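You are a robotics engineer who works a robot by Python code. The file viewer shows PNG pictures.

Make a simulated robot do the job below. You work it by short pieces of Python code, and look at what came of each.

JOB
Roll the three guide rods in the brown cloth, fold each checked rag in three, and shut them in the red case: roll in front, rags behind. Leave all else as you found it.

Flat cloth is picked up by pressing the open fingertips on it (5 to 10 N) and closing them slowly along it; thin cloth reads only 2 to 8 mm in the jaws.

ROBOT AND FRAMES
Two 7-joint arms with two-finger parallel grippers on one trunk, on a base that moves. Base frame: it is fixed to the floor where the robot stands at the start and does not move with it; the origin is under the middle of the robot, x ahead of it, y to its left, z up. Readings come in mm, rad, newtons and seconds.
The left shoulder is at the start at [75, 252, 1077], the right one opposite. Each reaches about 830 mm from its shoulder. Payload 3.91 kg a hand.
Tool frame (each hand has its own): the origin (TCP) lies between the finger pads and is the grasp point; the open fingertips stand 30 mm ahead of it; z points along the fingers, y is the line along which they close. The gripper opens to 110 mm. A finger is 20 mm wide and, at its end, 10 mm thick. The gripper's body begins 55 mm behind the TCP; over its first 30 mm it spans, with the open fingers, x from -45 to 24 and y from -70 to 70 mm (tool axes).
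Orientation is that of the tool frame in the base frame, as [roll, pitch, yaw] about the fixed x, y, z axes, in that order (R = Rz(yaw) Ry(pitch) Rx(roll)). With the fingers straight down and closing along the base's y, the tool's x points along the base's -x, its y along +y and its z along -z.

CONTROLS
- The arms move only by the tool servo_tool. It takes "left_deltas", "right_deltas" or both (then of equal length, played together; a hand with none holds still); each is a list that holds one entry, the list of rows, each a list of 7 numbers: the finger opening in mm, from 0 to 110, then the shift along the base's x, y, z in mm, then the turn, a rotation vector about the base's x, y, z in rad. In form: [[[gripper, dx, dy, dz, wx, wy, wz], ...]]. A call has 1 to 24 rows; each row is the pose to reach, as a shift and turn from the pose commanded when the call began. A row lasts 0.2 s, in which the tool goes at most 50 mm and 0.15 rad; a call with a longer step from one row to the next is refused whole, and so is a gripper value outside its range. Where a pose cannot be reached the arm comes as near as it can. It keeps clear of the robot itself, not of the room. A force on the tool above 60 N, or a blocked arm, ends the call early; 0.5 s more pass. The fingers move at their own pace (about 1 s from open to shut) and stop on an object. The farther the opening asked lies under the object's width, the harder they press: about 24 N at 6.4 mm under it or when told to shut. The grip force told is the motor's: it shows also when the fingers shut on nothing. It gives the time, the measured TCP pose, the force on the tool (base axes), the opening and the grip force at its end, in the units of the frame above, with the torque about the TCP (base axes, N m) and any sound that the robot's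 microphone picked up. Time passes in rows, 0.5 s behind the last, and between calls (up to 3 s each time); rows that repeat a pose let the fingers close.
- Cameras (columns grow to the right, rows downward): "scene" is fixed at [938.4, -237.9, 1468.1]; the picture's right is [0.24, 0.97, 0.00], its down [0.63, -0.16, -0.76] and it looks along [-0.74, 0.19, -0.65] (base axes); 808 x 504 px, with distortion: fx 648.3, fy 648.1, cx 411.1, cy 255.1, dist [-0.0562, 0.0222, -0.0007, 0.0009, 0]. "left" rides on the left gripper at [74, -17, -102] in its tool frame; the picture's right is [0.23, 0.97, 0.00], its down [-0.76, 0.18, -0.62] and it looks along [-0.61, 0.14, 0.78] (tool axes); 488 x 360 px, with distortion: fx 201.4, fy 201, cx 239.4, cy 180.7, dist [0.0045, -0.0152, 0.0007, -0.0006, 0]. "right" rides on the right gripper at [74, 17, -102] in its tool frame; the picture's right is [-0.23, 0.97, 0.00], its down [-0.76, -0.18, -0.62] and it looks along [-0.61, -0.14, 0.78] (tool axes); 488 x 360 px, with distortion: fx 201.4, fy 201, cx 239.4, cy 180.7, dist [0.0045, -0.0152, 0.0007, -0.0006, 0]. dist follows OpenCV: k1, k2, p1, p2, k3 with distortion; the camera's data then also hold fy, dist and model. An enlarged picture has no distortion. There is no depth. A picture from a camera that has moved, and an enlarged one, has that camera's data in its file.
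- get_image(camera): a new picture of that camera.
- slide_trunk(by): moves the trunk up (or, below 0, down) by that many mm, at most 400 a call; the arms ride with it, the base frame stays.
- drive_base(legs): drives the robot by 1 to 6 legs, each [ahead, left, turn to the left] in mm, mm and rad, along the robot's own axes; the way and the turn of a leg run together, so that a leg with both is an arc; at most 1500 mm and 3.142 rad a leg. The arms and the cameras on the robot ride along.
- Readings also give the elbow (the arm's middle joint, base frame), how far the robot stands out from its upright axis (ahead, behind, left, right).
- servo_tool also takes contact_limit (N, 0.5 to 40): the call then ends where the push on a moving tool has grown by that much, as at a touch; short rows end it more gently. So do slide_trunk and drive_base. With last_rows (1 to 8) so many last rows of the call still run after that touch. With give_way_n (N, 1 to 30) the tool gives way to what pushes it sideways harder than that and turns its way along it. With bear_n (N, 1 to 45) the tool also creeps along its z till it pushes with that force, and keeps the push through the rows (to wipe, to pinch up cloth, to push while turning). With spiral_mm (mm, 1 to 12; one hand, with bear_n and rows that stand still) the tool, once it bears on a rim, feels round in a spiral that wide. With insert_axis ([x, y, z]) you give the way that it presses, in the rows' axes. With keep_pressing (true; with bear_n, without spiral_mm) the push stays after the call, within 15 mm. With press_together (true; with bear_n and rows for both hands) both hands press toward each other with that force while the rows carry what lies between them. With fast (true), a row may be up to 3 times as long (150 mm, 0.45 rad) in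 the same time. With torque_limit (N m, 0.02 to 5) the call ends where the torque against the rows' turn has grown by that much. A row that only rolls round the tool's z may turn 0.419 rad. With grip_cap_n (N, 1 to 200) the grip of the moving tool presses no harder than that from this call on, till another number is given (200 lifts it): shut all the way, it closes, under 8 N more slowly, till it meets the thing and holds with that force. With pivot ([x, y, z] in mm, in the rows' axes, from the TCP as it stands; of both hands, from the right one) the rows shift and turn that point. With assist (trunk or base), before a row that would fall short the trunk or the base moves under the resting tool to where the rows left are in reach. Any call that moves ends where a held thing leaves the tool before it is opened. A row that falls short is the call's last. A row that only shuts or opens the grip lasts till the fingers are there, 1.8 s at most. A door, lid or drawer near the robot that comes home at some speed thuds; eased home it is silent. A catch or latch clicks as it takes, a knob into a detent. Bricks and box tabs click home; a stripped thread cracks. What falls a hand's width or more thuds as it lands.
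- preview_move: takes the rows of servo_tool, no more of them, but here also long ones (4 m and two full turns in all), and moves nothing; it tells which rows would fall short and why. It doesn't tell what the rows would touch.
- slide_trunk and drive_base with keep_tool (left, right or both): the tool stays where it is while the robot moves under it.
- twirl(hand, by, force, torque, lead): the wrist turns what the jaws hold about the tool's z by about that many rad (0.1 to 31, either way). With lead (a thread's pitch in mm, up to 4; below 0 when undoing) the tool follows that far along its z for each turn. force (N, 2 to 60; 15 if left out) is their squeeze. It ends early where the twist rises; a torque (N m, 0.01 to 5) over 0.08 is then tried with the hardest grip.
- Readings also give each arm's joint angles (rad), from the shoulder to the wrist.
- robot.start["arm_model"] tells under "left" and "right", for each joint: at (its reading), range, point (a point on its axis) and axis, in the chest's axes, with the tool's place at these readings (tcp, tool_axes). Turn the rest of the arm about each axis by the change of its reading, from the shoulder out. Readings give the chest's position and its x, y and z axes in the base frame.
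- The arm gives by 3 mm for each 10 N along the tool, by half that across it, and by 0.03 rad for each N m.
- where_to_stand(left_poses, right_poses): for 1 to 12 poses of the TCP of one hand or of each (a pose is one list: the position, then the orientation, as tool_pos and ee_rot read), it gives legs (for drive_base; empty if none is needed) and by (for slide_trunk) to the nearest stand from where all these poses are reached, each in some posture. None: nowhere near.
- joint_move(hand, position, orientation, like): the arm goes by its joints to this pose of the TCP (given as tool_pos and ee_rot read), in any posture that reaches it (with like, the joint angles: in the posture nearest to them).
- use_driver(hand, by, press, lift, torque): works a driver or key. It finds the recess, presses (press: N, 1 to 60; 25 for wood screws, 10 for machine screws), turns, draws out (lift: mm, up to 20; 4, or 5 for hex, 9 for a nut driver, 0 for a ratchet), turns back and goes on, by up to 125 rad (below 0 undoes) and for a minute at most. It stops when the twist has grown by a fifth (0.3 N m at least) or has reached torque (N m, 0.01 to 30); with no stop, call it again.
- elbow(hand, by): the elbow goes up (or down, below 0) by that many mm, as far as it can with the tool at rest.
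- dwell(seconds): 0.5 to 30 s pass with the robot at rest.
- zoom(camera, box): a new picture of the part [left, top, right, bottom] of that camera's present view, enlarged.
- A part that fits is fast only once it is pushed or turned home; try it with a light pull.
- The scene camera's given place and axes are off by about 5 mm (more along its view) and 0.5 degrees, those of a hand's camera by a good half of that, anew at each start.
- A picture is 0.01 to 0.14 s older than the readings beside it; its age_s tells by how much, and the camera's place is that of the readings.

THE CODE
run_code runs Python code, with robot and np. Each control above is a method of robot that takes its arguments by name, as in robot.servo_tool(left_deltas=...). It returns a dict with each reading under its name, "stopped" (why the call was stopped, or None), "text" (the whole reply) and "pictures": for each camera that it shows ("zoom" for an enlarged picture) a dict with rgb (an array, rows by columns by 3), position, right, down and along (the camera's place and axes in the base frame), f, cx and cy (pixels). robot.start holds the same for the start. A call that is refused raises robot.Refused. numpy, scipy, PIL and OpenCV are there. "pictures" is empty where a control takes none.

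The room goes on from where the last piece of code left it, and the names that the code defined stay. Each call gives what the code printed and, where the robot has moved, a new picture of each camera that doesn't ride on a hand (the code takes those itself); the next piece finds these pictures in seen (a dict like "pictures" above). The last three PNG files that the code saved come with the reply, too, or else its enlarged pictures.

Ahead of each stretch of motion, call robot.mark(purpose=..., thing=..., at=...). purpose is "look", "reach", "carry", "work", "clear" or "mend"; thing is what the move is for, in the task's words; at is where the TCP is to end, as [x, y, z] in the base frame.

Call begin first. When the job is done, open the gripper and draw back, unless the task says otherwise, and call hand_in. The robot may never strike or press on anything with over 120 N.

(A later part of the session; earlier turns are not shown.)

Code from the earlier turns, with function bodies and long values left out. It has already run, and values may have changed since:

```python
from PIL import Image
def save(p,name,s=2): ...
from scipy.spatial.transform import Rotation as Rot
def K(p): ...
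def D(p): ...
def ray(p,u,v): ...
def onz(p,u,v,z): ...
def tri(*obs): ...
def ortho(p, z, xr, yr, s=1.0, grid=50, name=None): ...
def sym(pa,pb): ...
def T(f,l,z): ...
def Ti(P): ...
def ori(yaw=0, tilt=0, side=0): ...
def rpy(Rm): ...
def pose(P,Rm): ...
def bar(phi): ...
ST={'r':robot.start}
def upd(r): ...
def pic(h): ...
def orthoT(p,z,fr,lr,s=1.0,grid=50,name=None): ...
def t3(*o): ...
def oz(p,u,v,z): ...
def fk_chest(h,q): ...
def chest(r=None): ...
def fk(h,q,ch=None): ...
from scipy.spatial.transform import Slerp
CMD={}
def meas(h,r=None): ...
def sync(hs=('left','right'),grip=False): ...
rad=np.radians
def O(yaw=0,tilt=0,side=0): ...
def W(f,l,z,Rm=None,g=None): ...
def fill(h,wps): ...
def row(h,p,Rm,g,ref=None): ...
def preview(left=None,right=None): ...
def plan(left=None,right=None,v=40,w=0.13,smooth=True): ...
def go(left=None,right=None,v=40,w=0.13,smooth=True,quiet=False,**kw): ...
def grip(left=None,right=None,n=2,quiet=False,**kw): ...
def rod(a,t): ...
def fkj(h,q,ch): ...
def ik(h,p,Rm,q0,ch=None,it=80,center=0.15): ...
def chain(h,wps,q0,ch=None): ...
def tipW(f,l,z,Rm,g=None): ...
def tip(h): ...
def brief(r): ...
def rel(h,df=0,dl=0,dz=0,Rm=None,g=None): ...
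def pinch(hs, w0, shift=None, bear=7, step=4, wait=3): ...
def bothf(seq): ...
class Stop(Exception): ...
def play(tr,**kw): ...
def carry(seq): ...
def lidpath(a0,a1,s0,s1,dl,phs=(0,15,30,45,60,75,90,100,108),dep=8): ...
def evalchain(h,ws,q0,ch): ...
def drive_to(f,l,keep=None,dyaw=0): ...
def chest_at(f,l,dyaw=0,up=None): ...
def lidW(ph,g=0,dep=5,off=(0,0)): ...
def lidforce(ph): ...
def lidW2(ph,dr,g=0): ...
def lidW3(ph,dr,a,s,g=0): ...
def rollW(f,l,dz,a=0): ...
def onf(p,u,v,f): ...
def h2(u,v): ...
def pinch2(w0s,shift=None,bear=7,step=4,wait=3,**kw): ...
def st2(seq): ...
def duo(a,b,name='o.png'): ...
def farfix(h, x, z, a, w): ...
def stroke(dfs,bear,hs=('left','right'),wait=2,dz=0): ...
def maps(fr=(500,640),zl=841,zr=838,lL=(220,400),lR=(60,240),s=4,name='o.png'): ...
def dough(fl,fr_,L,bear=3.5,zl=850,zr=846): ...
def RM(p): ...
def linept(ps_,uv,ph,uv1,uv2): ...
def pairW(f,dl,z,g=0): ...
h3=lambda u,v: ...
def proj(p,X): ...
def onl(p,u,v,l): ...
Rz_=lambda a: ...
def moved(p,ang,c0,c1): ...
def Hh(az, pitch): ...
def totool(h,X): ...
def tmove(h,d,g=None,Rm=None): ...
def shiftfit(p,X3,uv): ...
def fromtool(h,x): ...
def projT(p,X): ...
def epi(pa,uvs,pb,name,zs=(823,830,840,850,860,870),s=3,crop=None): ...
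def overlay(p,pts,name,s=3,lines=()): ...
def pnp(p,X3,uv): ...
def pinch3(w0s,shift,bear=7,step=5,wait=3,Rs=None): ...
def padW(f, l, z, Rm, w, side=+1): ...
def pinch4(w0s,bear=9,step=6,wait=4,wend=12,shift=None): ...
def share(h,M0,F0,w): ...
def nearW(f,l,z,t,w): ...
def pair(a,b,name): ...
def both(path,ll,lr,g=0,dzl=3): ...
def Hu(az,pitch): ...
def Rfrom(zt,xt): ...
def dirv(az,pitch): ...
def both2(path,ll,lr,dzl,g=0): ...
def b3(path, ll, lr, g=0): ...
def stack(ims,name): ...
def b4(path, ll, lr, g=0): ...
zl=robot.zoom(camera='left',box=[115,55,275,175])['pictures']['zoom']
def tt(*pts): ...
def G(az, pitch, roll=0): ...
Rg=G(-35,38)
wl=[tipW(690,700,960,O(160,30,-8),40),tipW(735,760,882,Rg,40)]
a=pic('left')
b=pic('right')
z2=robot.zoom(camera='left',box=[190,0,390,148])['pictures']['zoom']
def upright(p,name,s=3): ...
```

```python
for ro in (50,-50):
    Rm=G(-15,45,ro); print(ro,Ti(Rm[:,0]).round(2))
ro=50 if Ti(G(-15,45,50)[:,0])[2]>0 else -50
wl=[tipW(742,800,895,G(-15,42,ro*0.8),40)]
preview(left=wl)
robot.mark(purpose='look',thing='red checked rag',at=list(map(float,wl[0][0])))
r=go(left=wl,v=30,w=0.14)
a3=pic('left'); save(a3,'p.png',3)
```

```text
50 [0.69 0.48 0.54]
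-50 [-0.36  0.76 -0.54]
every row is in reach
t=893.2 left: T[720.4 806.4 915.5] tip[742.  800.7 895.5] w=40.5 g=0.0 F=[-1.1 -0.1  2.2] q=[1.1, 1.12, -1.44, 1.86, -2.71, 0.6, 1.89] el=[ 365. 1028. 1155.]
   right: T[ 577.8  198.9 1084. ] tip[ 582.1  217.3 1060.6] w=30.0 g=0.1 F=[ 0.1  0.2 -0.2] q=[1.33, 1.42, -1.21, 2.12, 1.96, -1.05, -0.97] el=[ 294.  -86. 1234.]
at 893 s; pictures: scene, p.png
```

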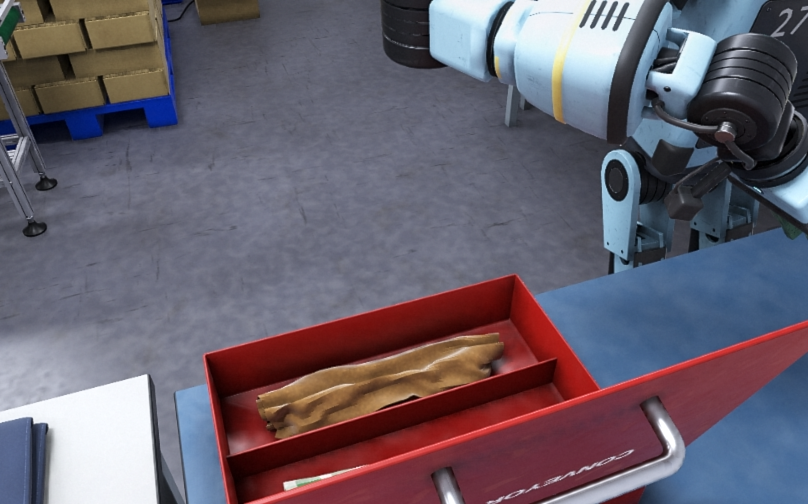

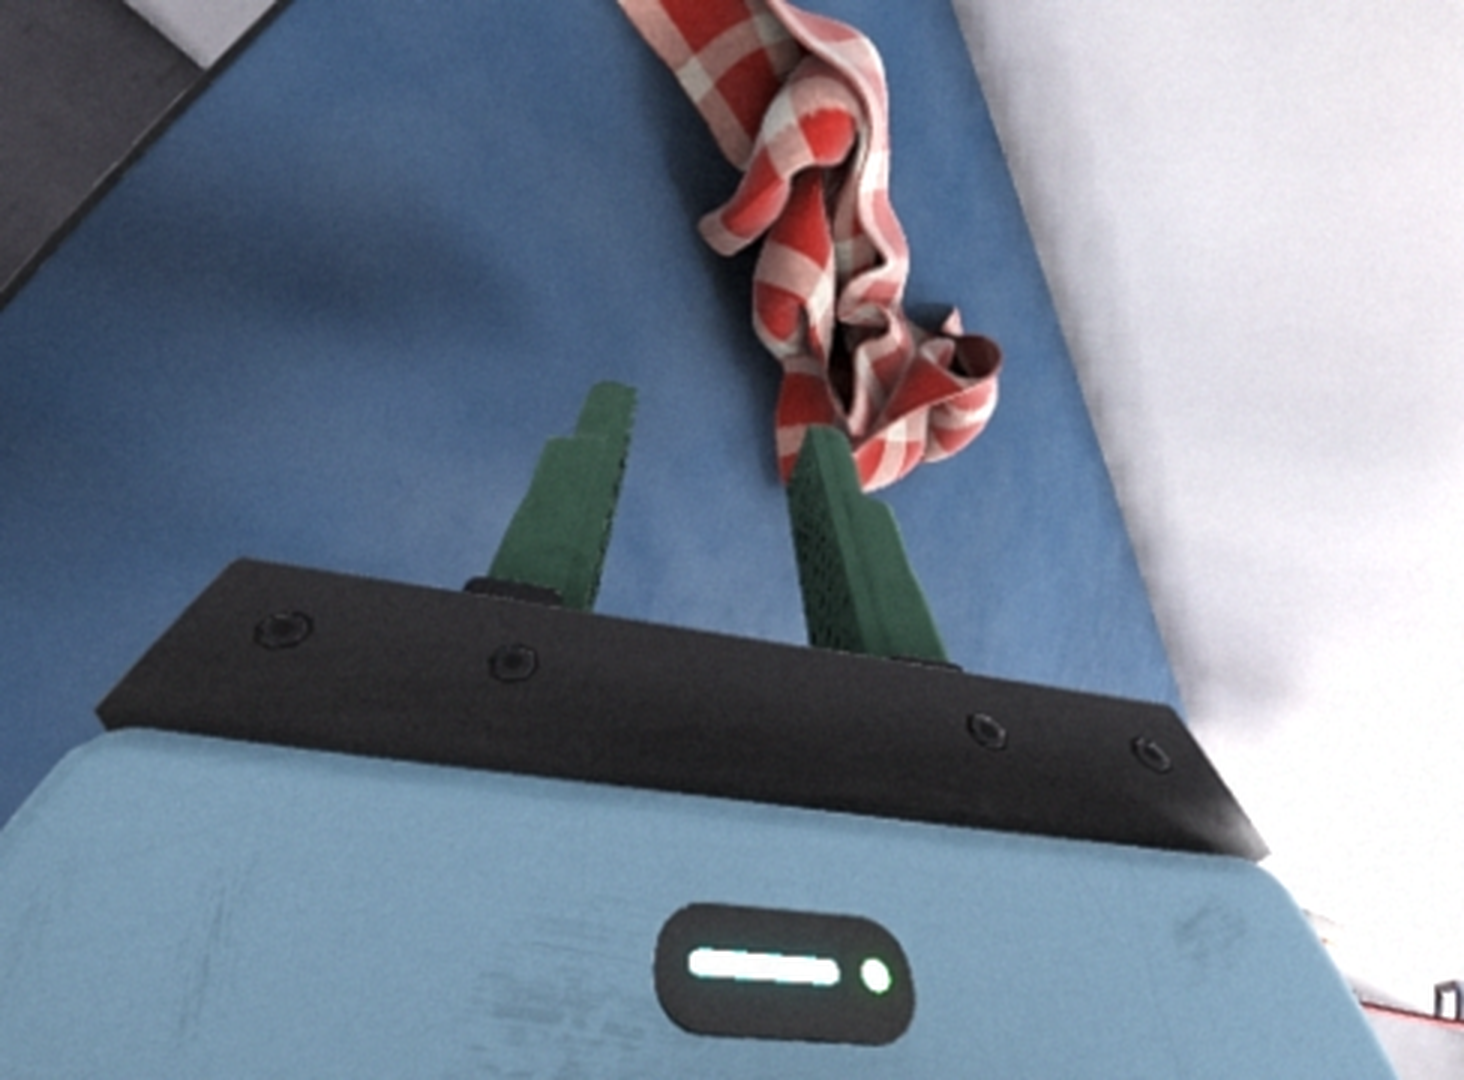

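```python
z3=robot.zoom(camera='left',box=[180,0,340,118])['pictures']['zoom']; save(z3,'z3.png',3)
z4=robot.zoom(camera='left',box=[225,85,345,173])['pictures']['zoom']; save(z4,'z4.png',3)
print(Ti(z3['position']).round(1))
print('topleft',oz(a3,618/3,0,830),oz(a3,740/3,165/3,830))
```

```text
[ 686.   885.7 1009.9]
topleft [858.1 869.4 830. ] [863.2 807.8 830. ]
at 893 s; pictures: z3.png, z4.png
```

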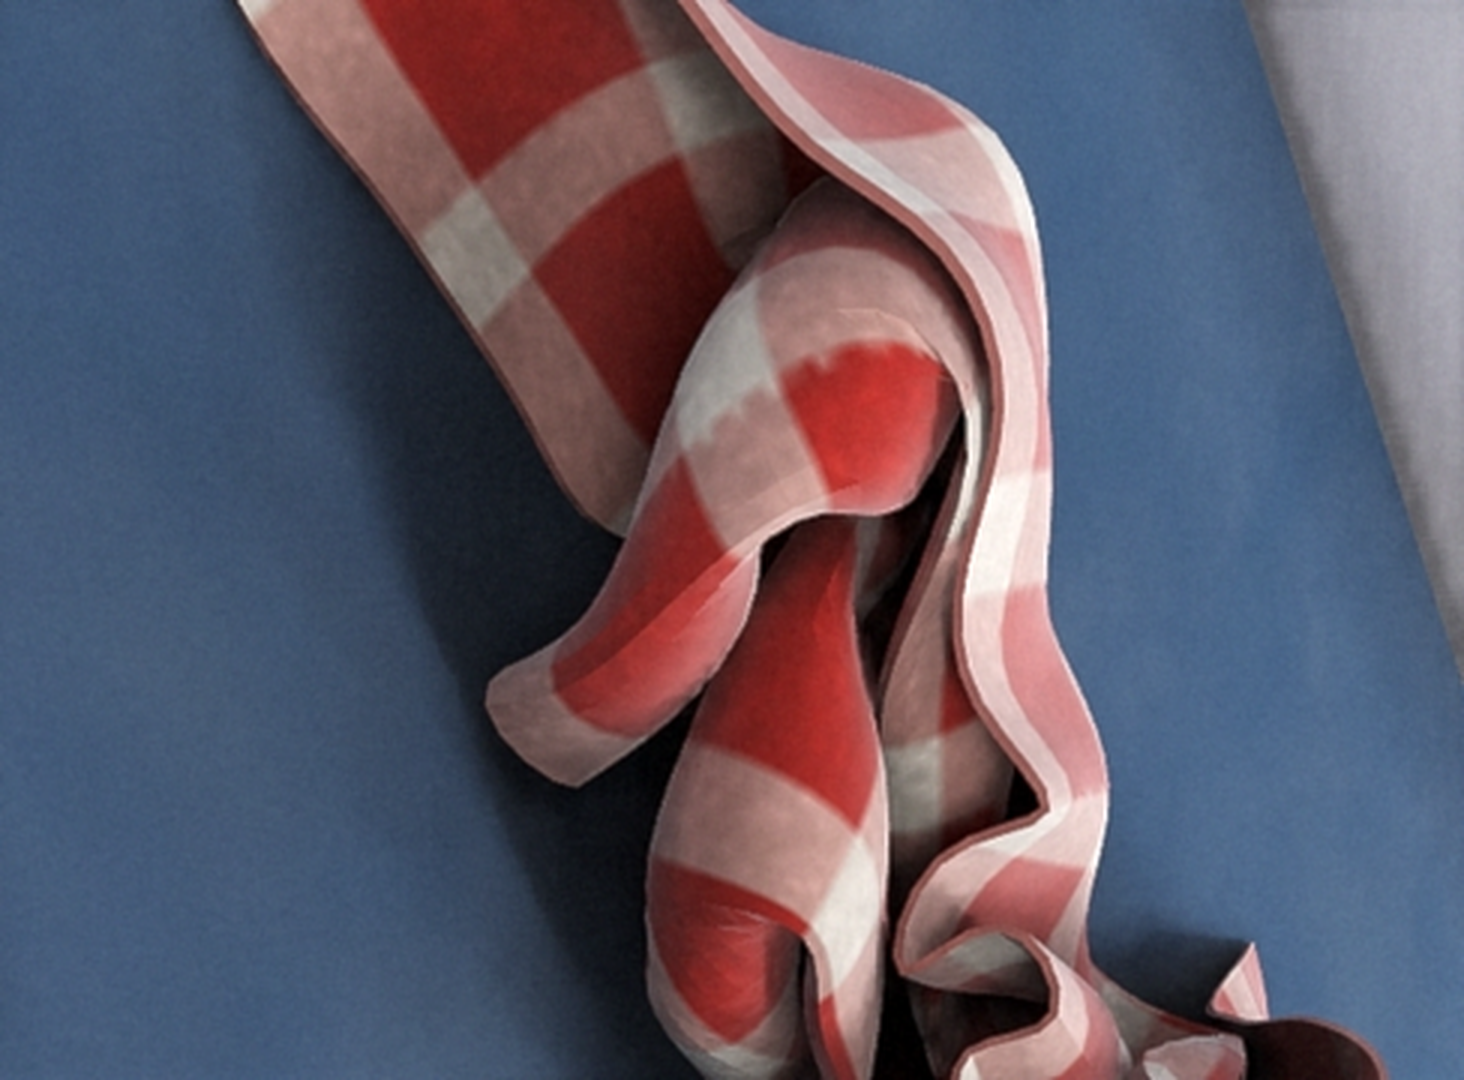

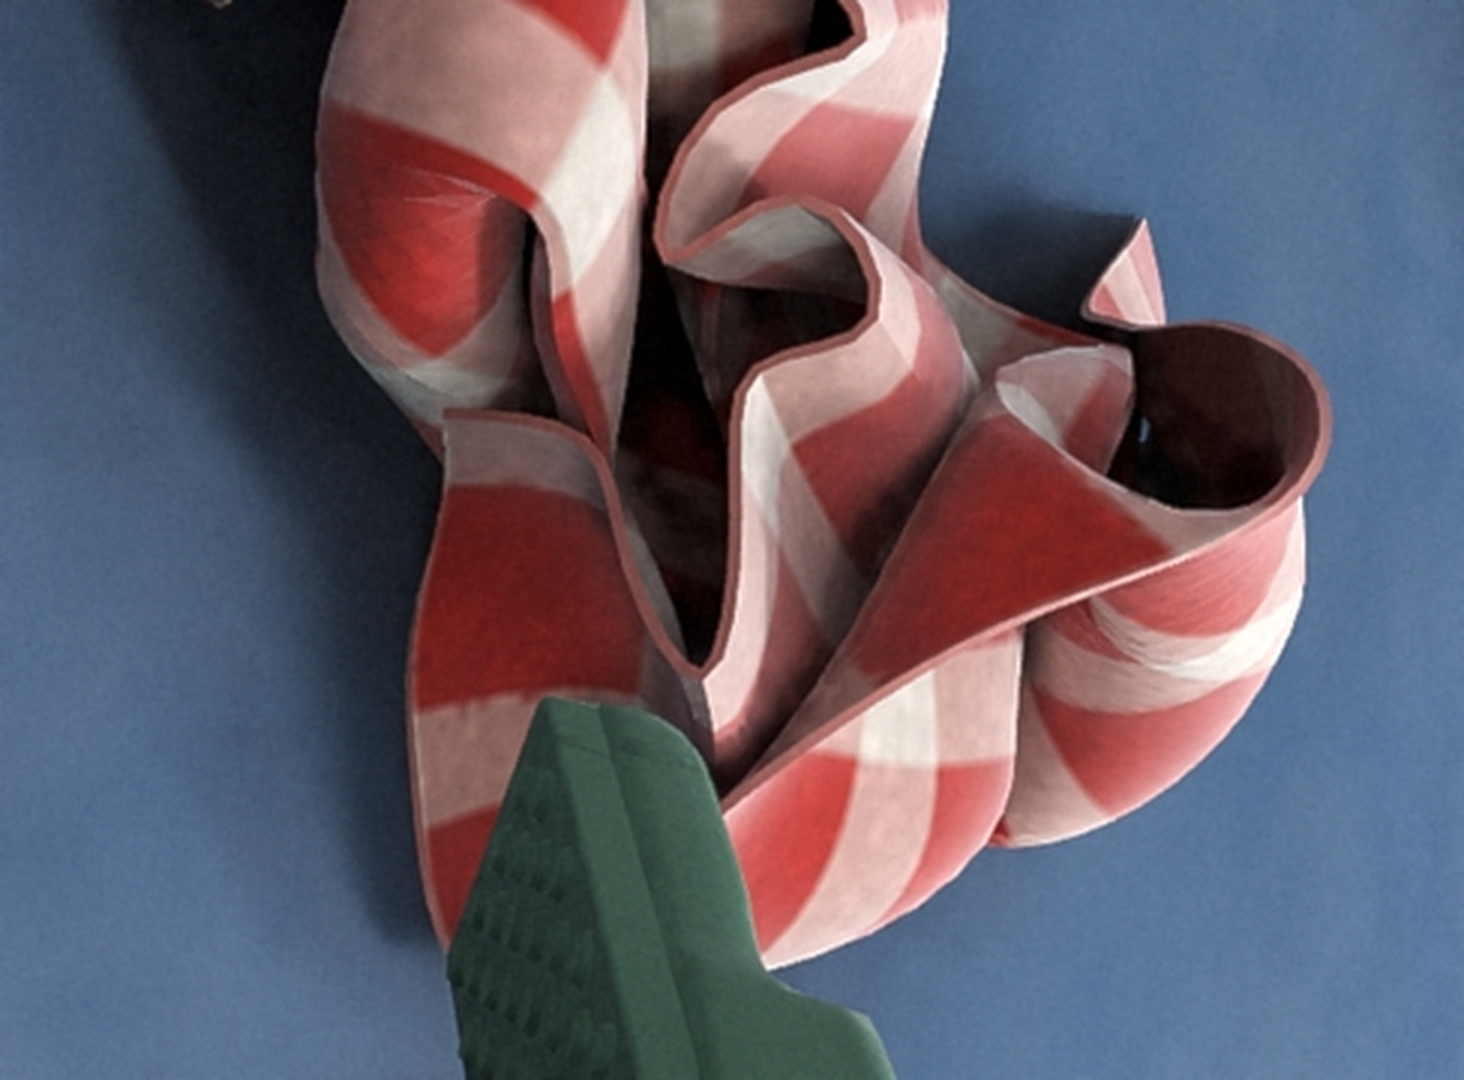

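```python
P={}
for nm,(a_,b_) in dict(C1=((510,537),(445,410)),k1=((598,607),(603,455)),v=((625,800),(703,675)),bandlow=((480,585),(446,487)),band2a=((390,733),(412,712)),band2b=((360,812),(420,828)),
    e1=((720,613),(748,372)),top=((972,780),(1330,420)),tubepit=((640,408),(520,203))).items():
    P[nm]=tt((z2,*a_,3),(z4,*b_,3)); print(nm,P[nm])
print('C2',tt((z2,505,138,3),(z3,577,786,3)))
print('C3?',[oz(z4,1143/3,220/3,z).tolist() for z in (830,850,870)])
print('tube left',[oz(z4,318/3,280/3,z).tolist() for z in (830,845,860)],[oz(z2,466/3,430/3,z).tolist() for z in (830,845,860)])
```

```text
C1 (array([821.8, 750.7, 836.3]), [0.7, 0.7])
k1 (array([825.1, 740.5, 848.3]), [0.2, 0.2])
v (array([801.8, 735.4, 869.3]), [0.0, 0.0])
bandlow (array([820. , 742.1, 831.4]), [0.4, 0.4])
band2a (array([802.6, 726.6, 825.8]), [0.7, 0.7])
band2b (array([794.7, 716.1, 824. ]), [0.7, 0.7])
e1 (array([828.8, 744.8, 866.3]), [0.5, 0.5])
top (array([861.1, 699.8, 896.1]), [0.3, 0.3])
tubepit (array([832.8, 765.6, 849.8]), [0.1, 0.1])
C2 (array([835.6, 790.8, 828.3]), [0.5, 0.5])
C3? [[941.4, 655.5, 830.0], [913.0, 681.1, 850.0], [884.7, 706.7, 870.0]]
tube left [[824.5, 767.9, 830.0], [812.9, 777.7, 845.0], [801.4, 787.5, 860.0]] [[821.5, 763.7, 830.0], [804.1, 779.1, 845.0], [786.6, 794.6, 860.0]]
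at 893 s; pictures: none, as the robot has not moved
```

```python
for az,pi,ro in [(5,42,30),(10,42,20),(0,42,40)]:
    wl=[tipW(780,872,895,G(az,pi,ro),40)]
    chain('left',wl,ST['r']['left_joint angles'])
wl=[tipW(778,868,895,G(6,42,28),40)]
preview(left=wl)
robot.mark(purpose='reach',thing='red checked rag',at=list(map(float,wl[0][0])))
r=go(left=wl,v=25,w=0.14)
a4=pic('left'); save(a4,'p.png',3)
```

```text
[758. 870. 915.] [ 0.7   0.96 -0.82  1.72 -2.75  0.87  1.97] err 0 margin 0.11 [ 348. 1002. 1085.]
   [758. 868. 915.] [ 0.98  1.02 -1.23  1.73 -2.8   0.9   2.48] err 0 margin 0.06 [ 374. 1011. 1127.]
   [758. 872. 915.] [ 0.58  0.91 -0.63  1.71 -2.66  0.84  1.55] err 0 margin 0.20 [ 334.  994. 1064.]
every row is in reach
t=894.5 left: T[755.4 865.8 915.8] tip[777.7 868.2 895.8] w=40.5 g=0.1 F=[-1.   0.1  2.3] q=[1.03, 1.06, -1.29, 1.74, -2.78, 0.82, 2.32] el=[ 373. 1017. 1137.]
   right: T[ 577.7  198.9 1084.1] tip[ 582.   217.2 1060.7] w=30.0 g=0.1 F=[ 0.   0.2 -0.3] q=[1.33, 1.43, -1.21, 2.12, 1.96, -1.06, -0.96] el=[ 294.  -88. 1233.]
at 895 s; pictures: scene, p.png
```

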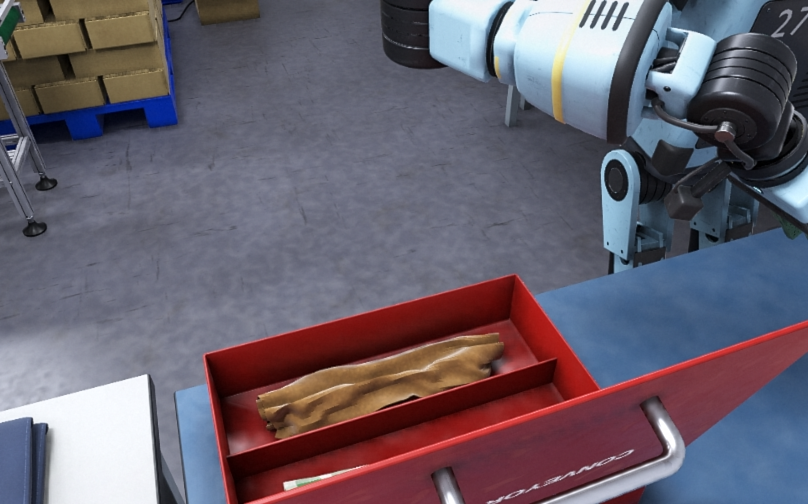

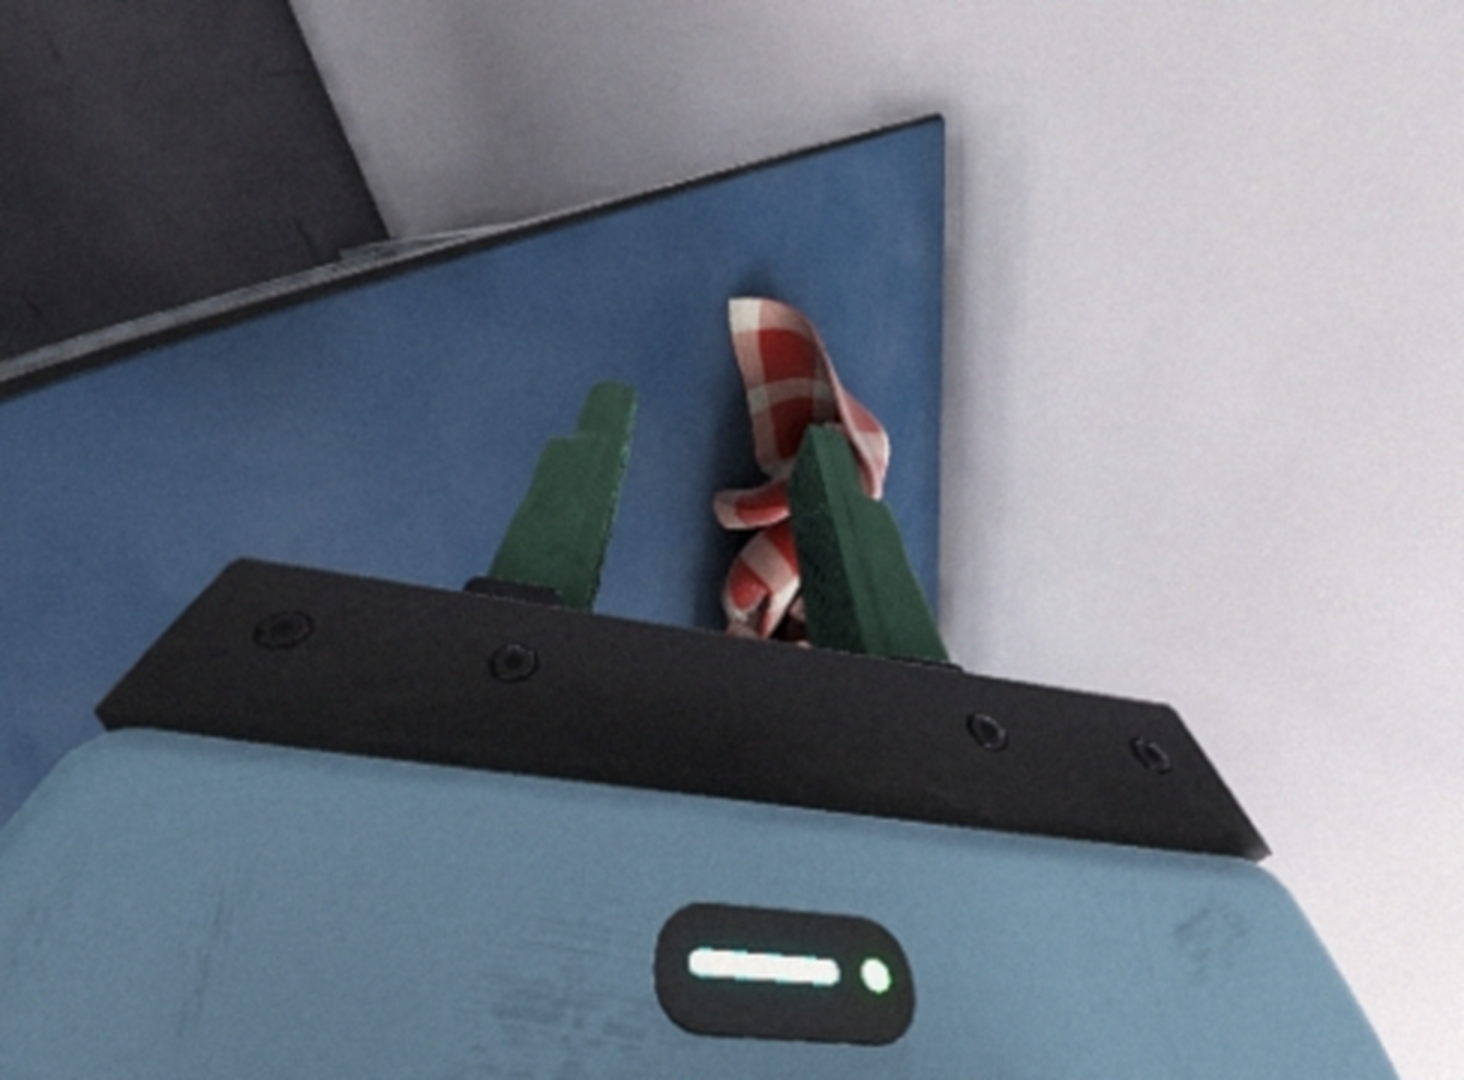

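```python
z5=robot.zoom(camera='left',box=[205,85,325,173])['pictures']['zoom']; save(z5,'z5.png',3)
print(Ti(z5['position']).round(1))
```

```text
[684.3 932.6 998.5]
at 895 s; pictures: z5.png
```

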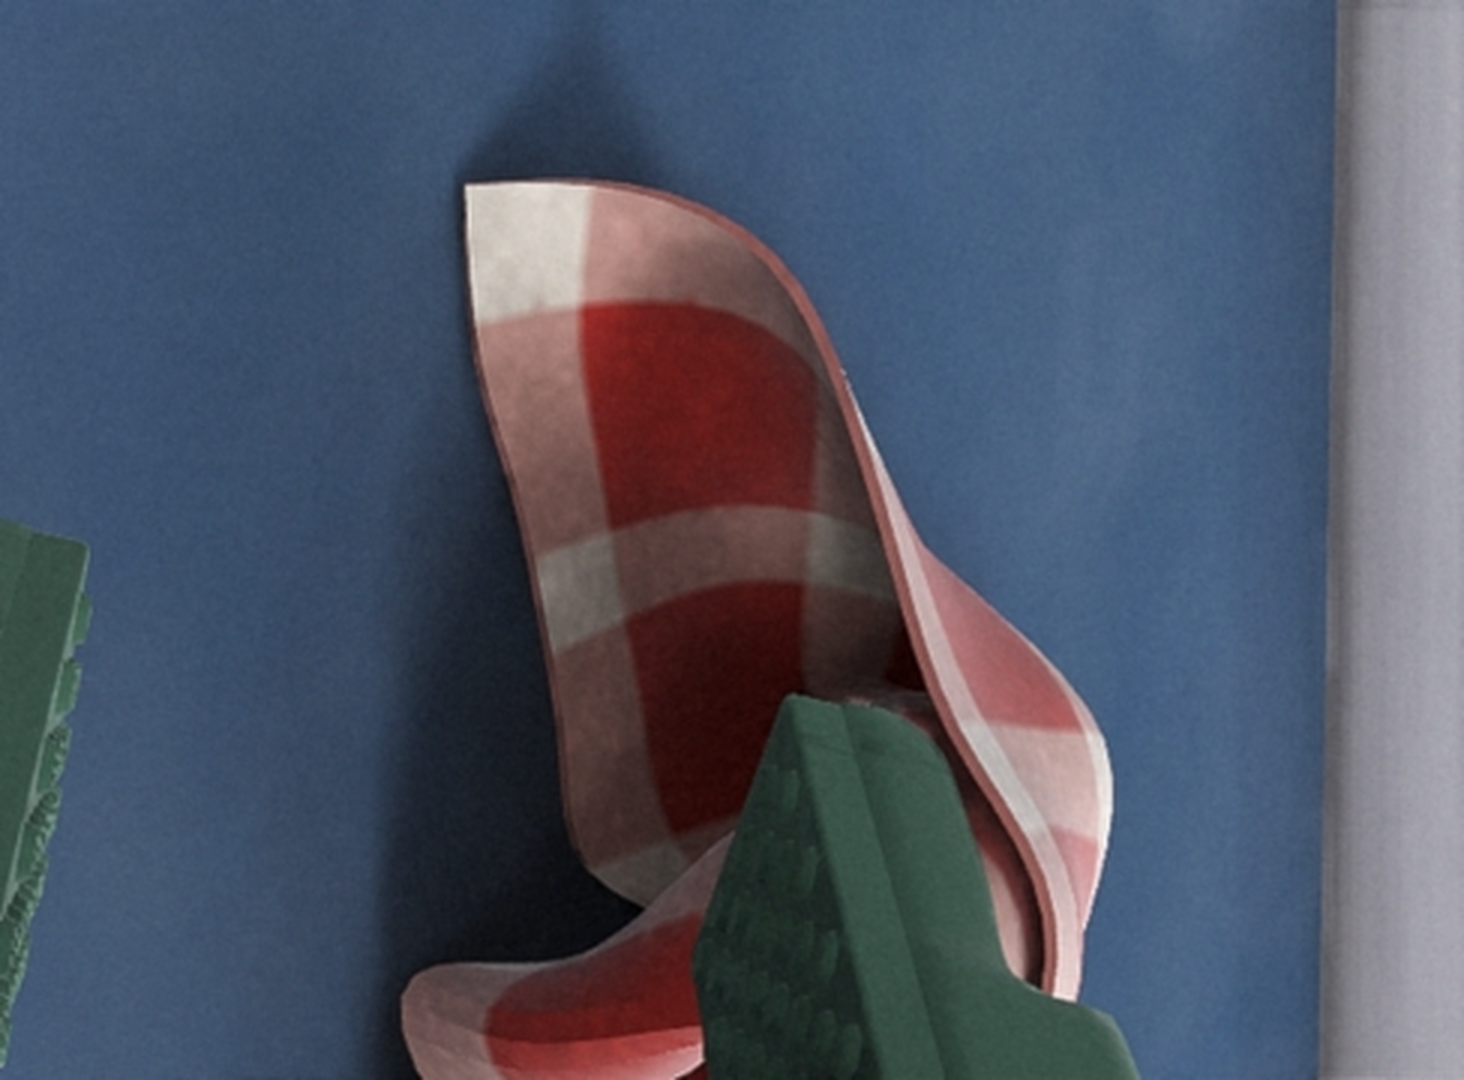

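```python
for nm,(a_,b_) in dict(sqA=((420,238),(535,556)),sqB=((482,332),(554,655)),sqC=((475,182),(612,532)),sqD=((530,270),(627,617)),inner=((650,68),(811,514)),inner2=((683,153),(806,582)),c0=((240,8),(477,326))).items():
    P[nm]=tt((z3,*a_,3),(z5,*b_,3)); print(nm,P[nm])
print('corner',[oz(z5,465/3,185/3,z).tolist() for z in (825,830,835)])
print('edge pts')
for uv in [(592,183),(700,207),(790,275),(850,400),(905,580)]:
    print(uv,[oz(z5,uv[0]/3,uv[1]/3,z).tolist() for z in (830,845,860,875)])
print('zl edge')
for uv in [(520,1040),(487,1010),(500,965),(560,925),(556,868)]:
    print(uv,[oz(zl,uv[0]/3,uv[1]/3,z).tolist() for z in (830,845,860,875)])
# match the edge curve in z5 with the edge curve in zl
def curve(pts,n=60):
    pts=np.array(pts,float); s=np.r_[0,np.cumsum(np.linalg.norm(np.diff(pts,axis=0),axis=1))]; t=np.linspace(0,s[-1],n)
    return np.stack([np.interp(t,s,pts[:,k]) for k in range(2)],1)
cz=curve([(525,1045),(495,1020),(484,1000),(500,970),(530,945),(558,922),(562,895),(556,868),(600,848)],120)
for uv in [(650,190),(700,207),(750,238),(790,275),(825,335),(850,400),(880,490),(905,580),(940,690)]:
    res=[(t3((z5,uv[0]/3,uv[1]/3),(zl,c[0]/3,c[1]/3))) for c in cz]
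    k=int(np.argmin([e[1][0] for e in res])); print(uv,res[k],cz[k].round())
```

```text
sqA (array([863. , 843.1, 827.7]), [0.7, 0.7])
sqB (array([863.5, 831.8, 827.5]), [0.6, 0.6])
sqC (array([871.9, 842.5, 830.4]), [0.5, 0.5])
sqD (array([874.6, 831.5, 828.2]), [0.4, 0.4])
inner (array([895.6, 836.2, 838.5]), [0.6, 0.6])
inner2 (array([899.6, 826.3, 833.9]), [0.6, 0.6])
c0 (array([853.7, 870.1, 833.7]), [0.5, 0.5])
corner [[863.5, 879.9, 825.0], [858.4, 881.4, 830.0], [853.2, 882.9, 835.0]]
edge pts
(592, 183) [[876.1, 876.5, 830.0], [859.1, 881.5, 845.0], [842.0, 886.5, 860.0], [824.9, 891.5, 875.0]]
(700, 207) [[892.3, 869.6, 830.0], [873.8, 875.2, 845.0], [855.3, 880.8, 860.0], [836.8, 886.4, 875.0]]
(790, 275) [[906.3, 858.3, 830.0], [886.6, 864.9, 845.0], [866.8, 871.5, 860.0], [847.0, 878.1, 875.0]]
(850, 400) [[915.2, 841.4, 830.0], [894.7, 849.5, 845.0], [874.1, 857.6, 860.0], [853.6, 865.7, 875.0]]
(905, 580) [[923.2, 816.3, 830.0], [901.9, 826.7, 845.0], [880.7, 837.0, 860.0], [859.4, 847.4, 875.0]]
zl edge
(520, 1040) [[912.8, 880.6, 830.0], [895.7, 862.8, 845.0], [878.6, 845.1, 860.0], [861.5, 827.3, 875.0]]
(487, 1010) [[927.4, 878.2, 830.0], [909.5, 860.6, 845.0], [891.7, 842.9, 860.0], [873.8, 825.3, 875.0]]
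(500, 965) [[922.0, 858.5, 830.0], [904.5, 841.9, 845.0], [886.9, 825.2, 860.0], [869.3, 808.6, 875.0]]
(560, 925) [[898.0, 830.8, 830.0], [881.7, 815.6, 845.0], [865.3, 800.4, 860.0], [848.9, 785.1, 875.0]]
(556, 868) [[900.5, 813.4, 830.0], [884.0, 799.0, 845.0], [867.5, 784.7, 860.0], [851.0, 770.4, 875.0]]
(650, 190) (array([948.7, 854.6, 776.2]), [0.1, 0.1]) [581. 857.]
(700, 207) (array([936.3, 856.3, 794.5]), [0.1, 0.1]) [562. 897.]
(750, 238) (array([925.1, 856.1, 810.3]), [0.1, 0.1]) [547. 931.]
(790, 275) (array([920.2, 853.7, 819.7]), [0.1, 0.1]) [533. 943.]
(825, 335) (array([914. , 849.2, 828.4]), [0.1, 0.1]) [524. 950.]
(850, 400) (array([907.9, 844.3, 835.5]), [0.1, 0.1]) [518. 955.]
(880, 490) (array([879.3, 846.8, 858.8]), [0.0, 0.0]) [ 521. 1042.]
(905, 580) (array([874.4, 840. , 864.4]), [0.0, 0.0]) [ 518. 1039.]
(940, 690) (array([869.2, 831.7, 871.1]), [0.0, 0.0]) [ 511. 1033.]
at 895 s; pictures: none, as the robot has not moved
```

```python
ch0=chest(); print(ch0)
q0=np.array(ST['r']['left_joint angles']); pp,RR,J,ps=fkj('left',q0,ch0); print([Ti(x).round().tolist() for x in ps])
```

```text
(array([ 150. ,  508.4, 1256.2]), array([[ 0.9824, -0.0996,  0.1581],
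       [ 0.0983,  0.995 ,  0.0158],
       [-0.1589,  0.    ,  0.9873]]))
[[222.0, 672.0, 1253.0], [222.0, 742.0, 1253.0], [260.0, 829.0, 1221.0], [372.0, 1017.0, 1137.0], [460.0, 980.0, 1099.0], [615.0, 851.0, 1043.0], [655.0, 855.0, 1006.0]]
at 895 s; pictures: none, as the robot has not moved
```

```python
def chat(f,l,dz=0):
    rb=ST['r']['robot x, y, heading']; c=chest(); d=T(f,l,0)-np.array([rb[0],rb[1],0]); d[2]=dz
    return (c[0]+d,c[1])
def GL(az,pitch,cam=-1,roll=0):
    d=dirv(az,pitch); up=np.array([0,0,1.0]); return Rfrom(d,cam*up)@Rot.from_rotvec([0,0,rad(roll)]).as_matrix()
def dense(wps,n=4):
    out=[]
    for a_,b_ in zip(wps[:-1],wps[1:]):
        sl=Slerp([0,1],Rot.from_matrix([a_[1],b_[1]]))
        for t in np.linspace(0,1,n+1)[1:]: out.append((a_[0]*(1-t)+b_[0]*t,sl(t).as_matrix(),0))
    return out
def chain2(h,wps,q0,ch,n=4):
    q=np.array(q0); ds=dense(wps,n)
    for i,(p,Rm,_) in enumerate(ds):
        q,e,m,el=ik(h,p,Rm,q,ch,it=40)
        if i%n==n-1: print('  ',Ti(p+30*Rm[:,2]).round(),q.round(2),'err %.0f margin %.2f'%(e,m),el.round())
    return q
cur=CMD['left']
for cam in (-1,1):
    print('cam',cam)
    Rg=GL(-58,36,cam)
    mid=G(-30,45,-30) if cam==-1 else G(-30,45,130)
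    wps=[cur,tipW(810,890,900,mid),tipW(845,905,875,Rg),tipW(872,858,840,Rg)]
    q=chain2('left',wps,q0,chat(240,545,-150))
    y=270 if cam==-1 else 90
    wps=[wps[-1],tipW(800,700,1050,O(y-50,20,0)),tipW(700,500,1325,O(y-60,10,10))]
    q=chain2('left',wps,q,chat(240,545,0))
    wps=[tipW(565,-5,1325,O(y-60,10,10)),tipW(565,-5,1325,O(y-100,5,10)),tipW(560,-56,1180,O(y,10,20)),tipW(640,-56,1020,O(y,20,20)),tipW(525,-56,925,O(y,-5,20)),tipW(595,-56,868,O(y,12,20))]
    q=chain2('left',wps,q,chat(105,38,0))
```

```text
cam -1
   [810. 890. 900.] [ 1.07  1.14 -0.85  1.75 -1.8   0.93  2.07] err 0 margin 0.76 [ 394. 1090. 1019.]
   [845. 905. 875.] [ 1.27  1.   -1.11  1.16 -0.98  1.01  1.98] err 0 margin 0.99 [ 443. 1063. 1024.]
   [872. 858. 840.] [ 1.31  0.88 -1.25  1.08 -0.94  0.91  1.94] err 0 margin 1.05 [ 474. 1035. 1016.]
   [ 800.  700. 1050.] [ 1.81  0.58 -1.67  1.64 -1.82  1.35  1.81] err 0 margin 0.66 [ 550.  954. 1273.]
   [ 700.  500. 1325.] [ 2.51 -0.18 -1.9   0.92 -0.94  1.77  1.5 ] err 0 margin 0.22 [ 491.  711. 1472.]
   [ 565.   -5. 1325.] [ 2.5  -0.23 -1.98  0.79 -0.83  1.83  0.72] err 0 margin 0.17 [ 356.  188. 1466.]
   [ 560.  -56. 1180.] [ 2.12 -0.33 -1.7   0.95 -1.4   1.85  2.76] err 0 margin 0.07 [ 402.  154. 1367.]
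   [ 640.  -56. 1020.] [ 1.66 -0.36 -1.6   0.81 -2.08  1.69  2.67] err 0 margin 0.04 [ 419.  145. 1230.]
   [525. -56. 925.] [ 1.5  -0.37 -1.66  0.82 -1.77  1.78  2.8 ] err 0 margin 0.03 [ 410.  142. 1182.]
   [595. -56. 868.] [ 1.33 -0.4  -1.58  0.61 -2.26  1.59  2.65] err 28 margin 0.00 [ 390.  133. 1139.]
cam 1
   [810. 890. 900.] [ 1.18  1.17 -1.01  1.75 -1.76  0.87 -0.7 ] err 0 margin 0.76 [ 394. 1094. 1036.]
   [845. 905. 875.] [ 1.2   0.98 -0.99  1.16 -1.06  1.05 -1.14] err 0 margin 0.96 [ 442. 1060. 1013.]
   [872. 858. 840.] [ 1.22  0.85 -1.07  1.08 -1.07  0.96 -1.15] err 0 margin 1.05 [ 471. 1031.  999.]
   [ 800.  700. 1050.] [ 1.83  0.57 -1.69  1.64 -1.81  1.33 -1.33] err 0 margin 0.67 [ 549.  953. 1277.]
   [ 700.  500. 1325.] [ 2.51 -0.18 -1.9   0.92 -0.94  1.77 -1.64] err 0 margin 0.22 [ 491.  711. 1472.]
   [ 565.   -5. 1325.] [ 2.5  -0.23 -1.97  0.79 -0.84  1.83 -2.42] err 0 margin 0.17 [ 357.  189. 1465.]
   [ 560.  -56. 1180.] [ 2.16 -0.34 -1.75  0.95 -1.34  1.82 -0.39] err 0 margin 0.06 [ 398.  153. 1374.]
   [ 640.  -56. 1020.] [ 1.67 -0.36 -1.61  0.81 -2.06  1.69 -0.47] err 0 margin 0.04 [ 419.  145. 1233.]
   [525. -56. 925.] [ 1.51 -0.37 -1.68  0.82 -1.74  1.77 -0.34] err 0 margin 0.03 [ 410.  142. 1184.]
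   [595. -56. 868.] [ 1.34 -0.4  -1.6   0.61 -2.24  1.58 -0.48] err 27 margin 0.00 [ 391.  133. 1140.]
at 895 s; pictures: none, as the robot has not moved
```

```python
Rg=GL(-58,36,-1); mid=G(-30,45,-30)
wps=[cur,tipW(810,890,900,mid),tipW(845,905,875,Rg),tipW(872,856,840,Rg)]
for st in [(208,489,-200),(240,560,0),(240,580,0),(208,489,-120)]:
    print(st); chain2('left',wps,q0,chat(*st))
print(robot.start['text'][:1500])
```

```text
(208, 489, -200)
   [810. 890. 900.] [ 1.31  1.14 -0.98  1.52 -1.58  1.    1.85] err 0 margin 1.00 [ 379. 1033. 1002.]
   [845. 905. 875.] [ 1.48  0.88 -1.19  0.76 -0.92  1.25  1.83] err 0 margin 0.73 [ 451.  981. 1007.]
   [872. 856. 840.] [ 1.46  0.77 -1.25  0.71 -0.89  1.15  1.82] err 0 margin 0.68 [475. 953. 994.]
(240, 560, 0)
   [810. 890. 900.] [ 0.74  0.96 -0.77  1.6  -1.98  0.72  1.96] err 0 margin 0.88 [ 387. 1074. 1091.]
   [845. 905. 875.] [ 1.05  0.79 -1.08  0.87 -0.91  0.93  1.65] err 0 margin 0.83 [ 460. 1032. 1106.]
   [872. 856. 840.] [ 1.11  0.61 -1.18  0.65 -0.83  0.9   1.55] err 0 margin 0.61 [ 497.  980. 1094.]
(240, 580, 0)
   [810. 890. 900.] [ 0.73  0.92 -0.76  1.63 -2.06  0.75  2.03] err 0 margin 0.80 [ 391. 1086. 1082.]
   [845. 905. 875.] [ 1.04  0.8  -1.08  0.94 -0.93  0.88  1.7 ] err 0 margin 0.90 [ 459. 1052. 1104.]
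   [872. 856. 840.] [ 1.11  0.61 -1.2   0.72 -0.84  0.84  1.6 ] err 0 margin 0.69 [ 495. 1001. 1093.]
(208, 489, -120)
   [810. 890. 900.] [ 1.12  1.11 -0.94  1.49 -1.62  0.85  1.79] err 0 margin 1.03 [ 373. 1029. 1050.]
   [845. 905. 875.] [ 1.35  0.8  -1.14  0.62 -0.9   1.22  1.67] err 0 margin 0.59 [ 460.  962. 1051.]
   [872. 856. 840.] [ 1.35  0.64 -1.19  0.47 -0.87  1.17  1.61] err 0 margin 0.43 [ 490.  918. 1039.]
t: 0.0
left_tool_pos: [492.3, 112.2, 1075.5]
left_ee_rot: [3.14, 0.007, 3.14]
left_contact_force: [0.0, 0.0, 0.0]
left_moment: [0.0, 0.0, 0.0]
left_width: 109.9
left_grasp_force: 0.2
left_joint angles: [2.59, 0.489, -1.635, 1.653, -1.148, 1.691, -1.967]
left_elbow: [350.0, 382.0, 1216.1]
right_tool_pos: [404.5, -339.6, 1059.0]
right_ee_rot: [3.141, 0.004, 3.138]
right_contact_force: [0.0, 0.0, 0.0]
right_moment: [0.0, 0.0, 0.0]
right_width: 109.9
right_grasp_force: 0.2
right_joint angles: [0.286, 2.175, 0.52, 2.061, 2.173, -1.459, 0.698]
right_elbow: [152.0, -516.9, 1264.9]
trunk travel left (down, up): [-341.0, 174.0]
robot x, y, heading: [-0.6, -1.7, 0.003]
stands out: [540.0, 310.0, 450.0, 600.0]
chest position: [57.6, 0.0, 1087.6]
chest axes: [[0.8542, 0.0, -0.5199], [0.0, 1.0, 0.0], [0.5199, 0.0, 0.8542]]
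at 895 s; pictures: none, as the robot has not moved
```

```python
robot.mark(purpose='reach',thing='red checked rag',at=list(map(float,T(838,912,890))))
r=drive_to(238,562)
Rg=GL(-58,36,-1)
wl=[tipW(846,908,872,Rg,34)]
preview(left=wl)
r=go(left=wl,v=25,w=0.14)
a5=pic('left'); save(a5,'p.png',3)
```

```text
base [245. 567.] 0.101 stopped: None
t=896.0 left: T[784.9 939.6 915.8] tip[807.1 941.9 895.8] w=40.5 g=0.0 F=[-0.7  0.1  2. ] q=[1.02, 1.06, -1.29, 1.74, -2.78, 0.82, 2.32] el=[ 402. 1091. 1137.]
   right: T[ 607.   272.4 1083.9] tip[ 611.3  290.8 1060.5] w=30.0 g=0.0 F=[-0.2 -0.3  0.2] q=[1.33, 1.43, -1.21, 2.12, 1.96, -1.06, -0.96] el=[ 323.  -12. 1233.]
every row is in reach
t=898.7 left: T[833.3 929.4 889.2] tip[846.3 908.9 871.7] w=34.6 g=0.1 F=[-1.2  0.4  2.2] q=[1.02, 0.76, -0.97, 0.84, -0.99, 0.97, 1.65] el=[ 459. 1028. 1096.]
   right: T[ 607.8  274.2 1084.2] tip[ 612.   292.5 1060.8] w=30.0 g=0.0 F=[-0.1  0.  -0.2] q=[1.33, 1.43, -1.21, 2.12, 1.96, -1.06, -0.96] el=[ 323.  -12. 1233.]
at 899 s; pictures: scene, p.png
```

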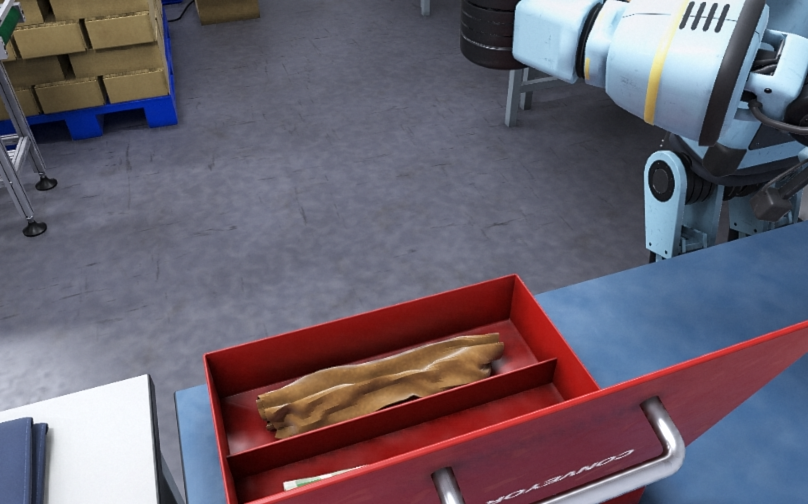

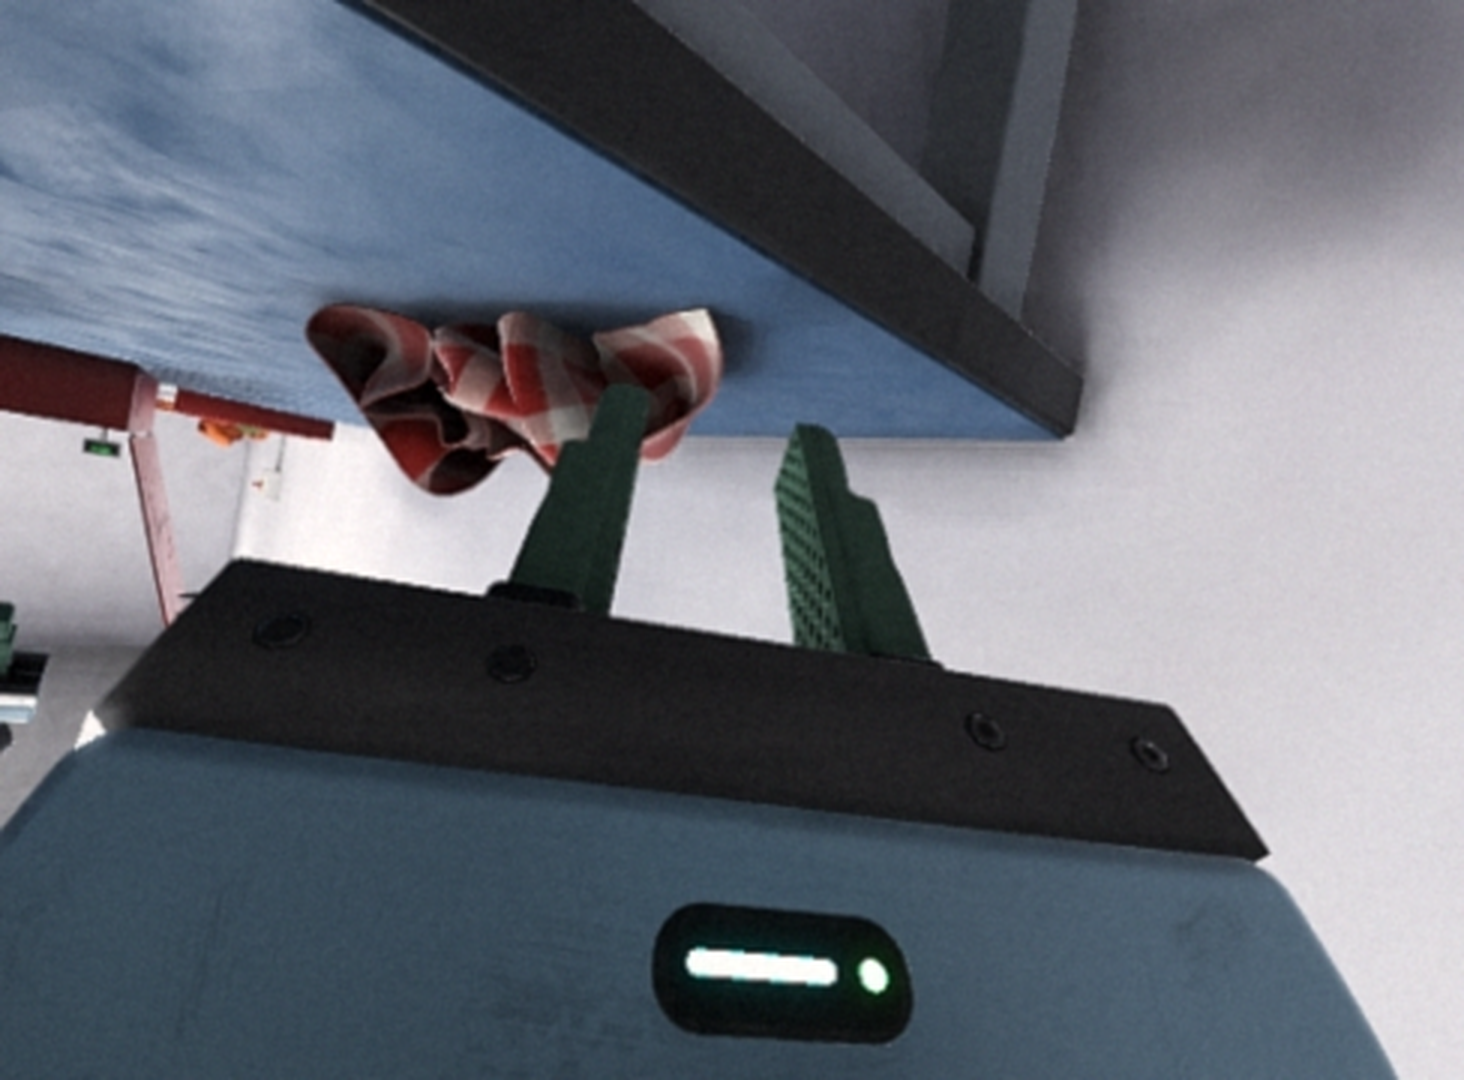

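```python
z6=robot.zoom(camera='left',box=[180,90,270,156])['pictures']['zoom']; save(z6,'z6.png',3)
print(Ti(z6['position']).round(1))
```

```text
[ 751.1 1027.7  889.7]
at 899 s; pictures: z6.png
```

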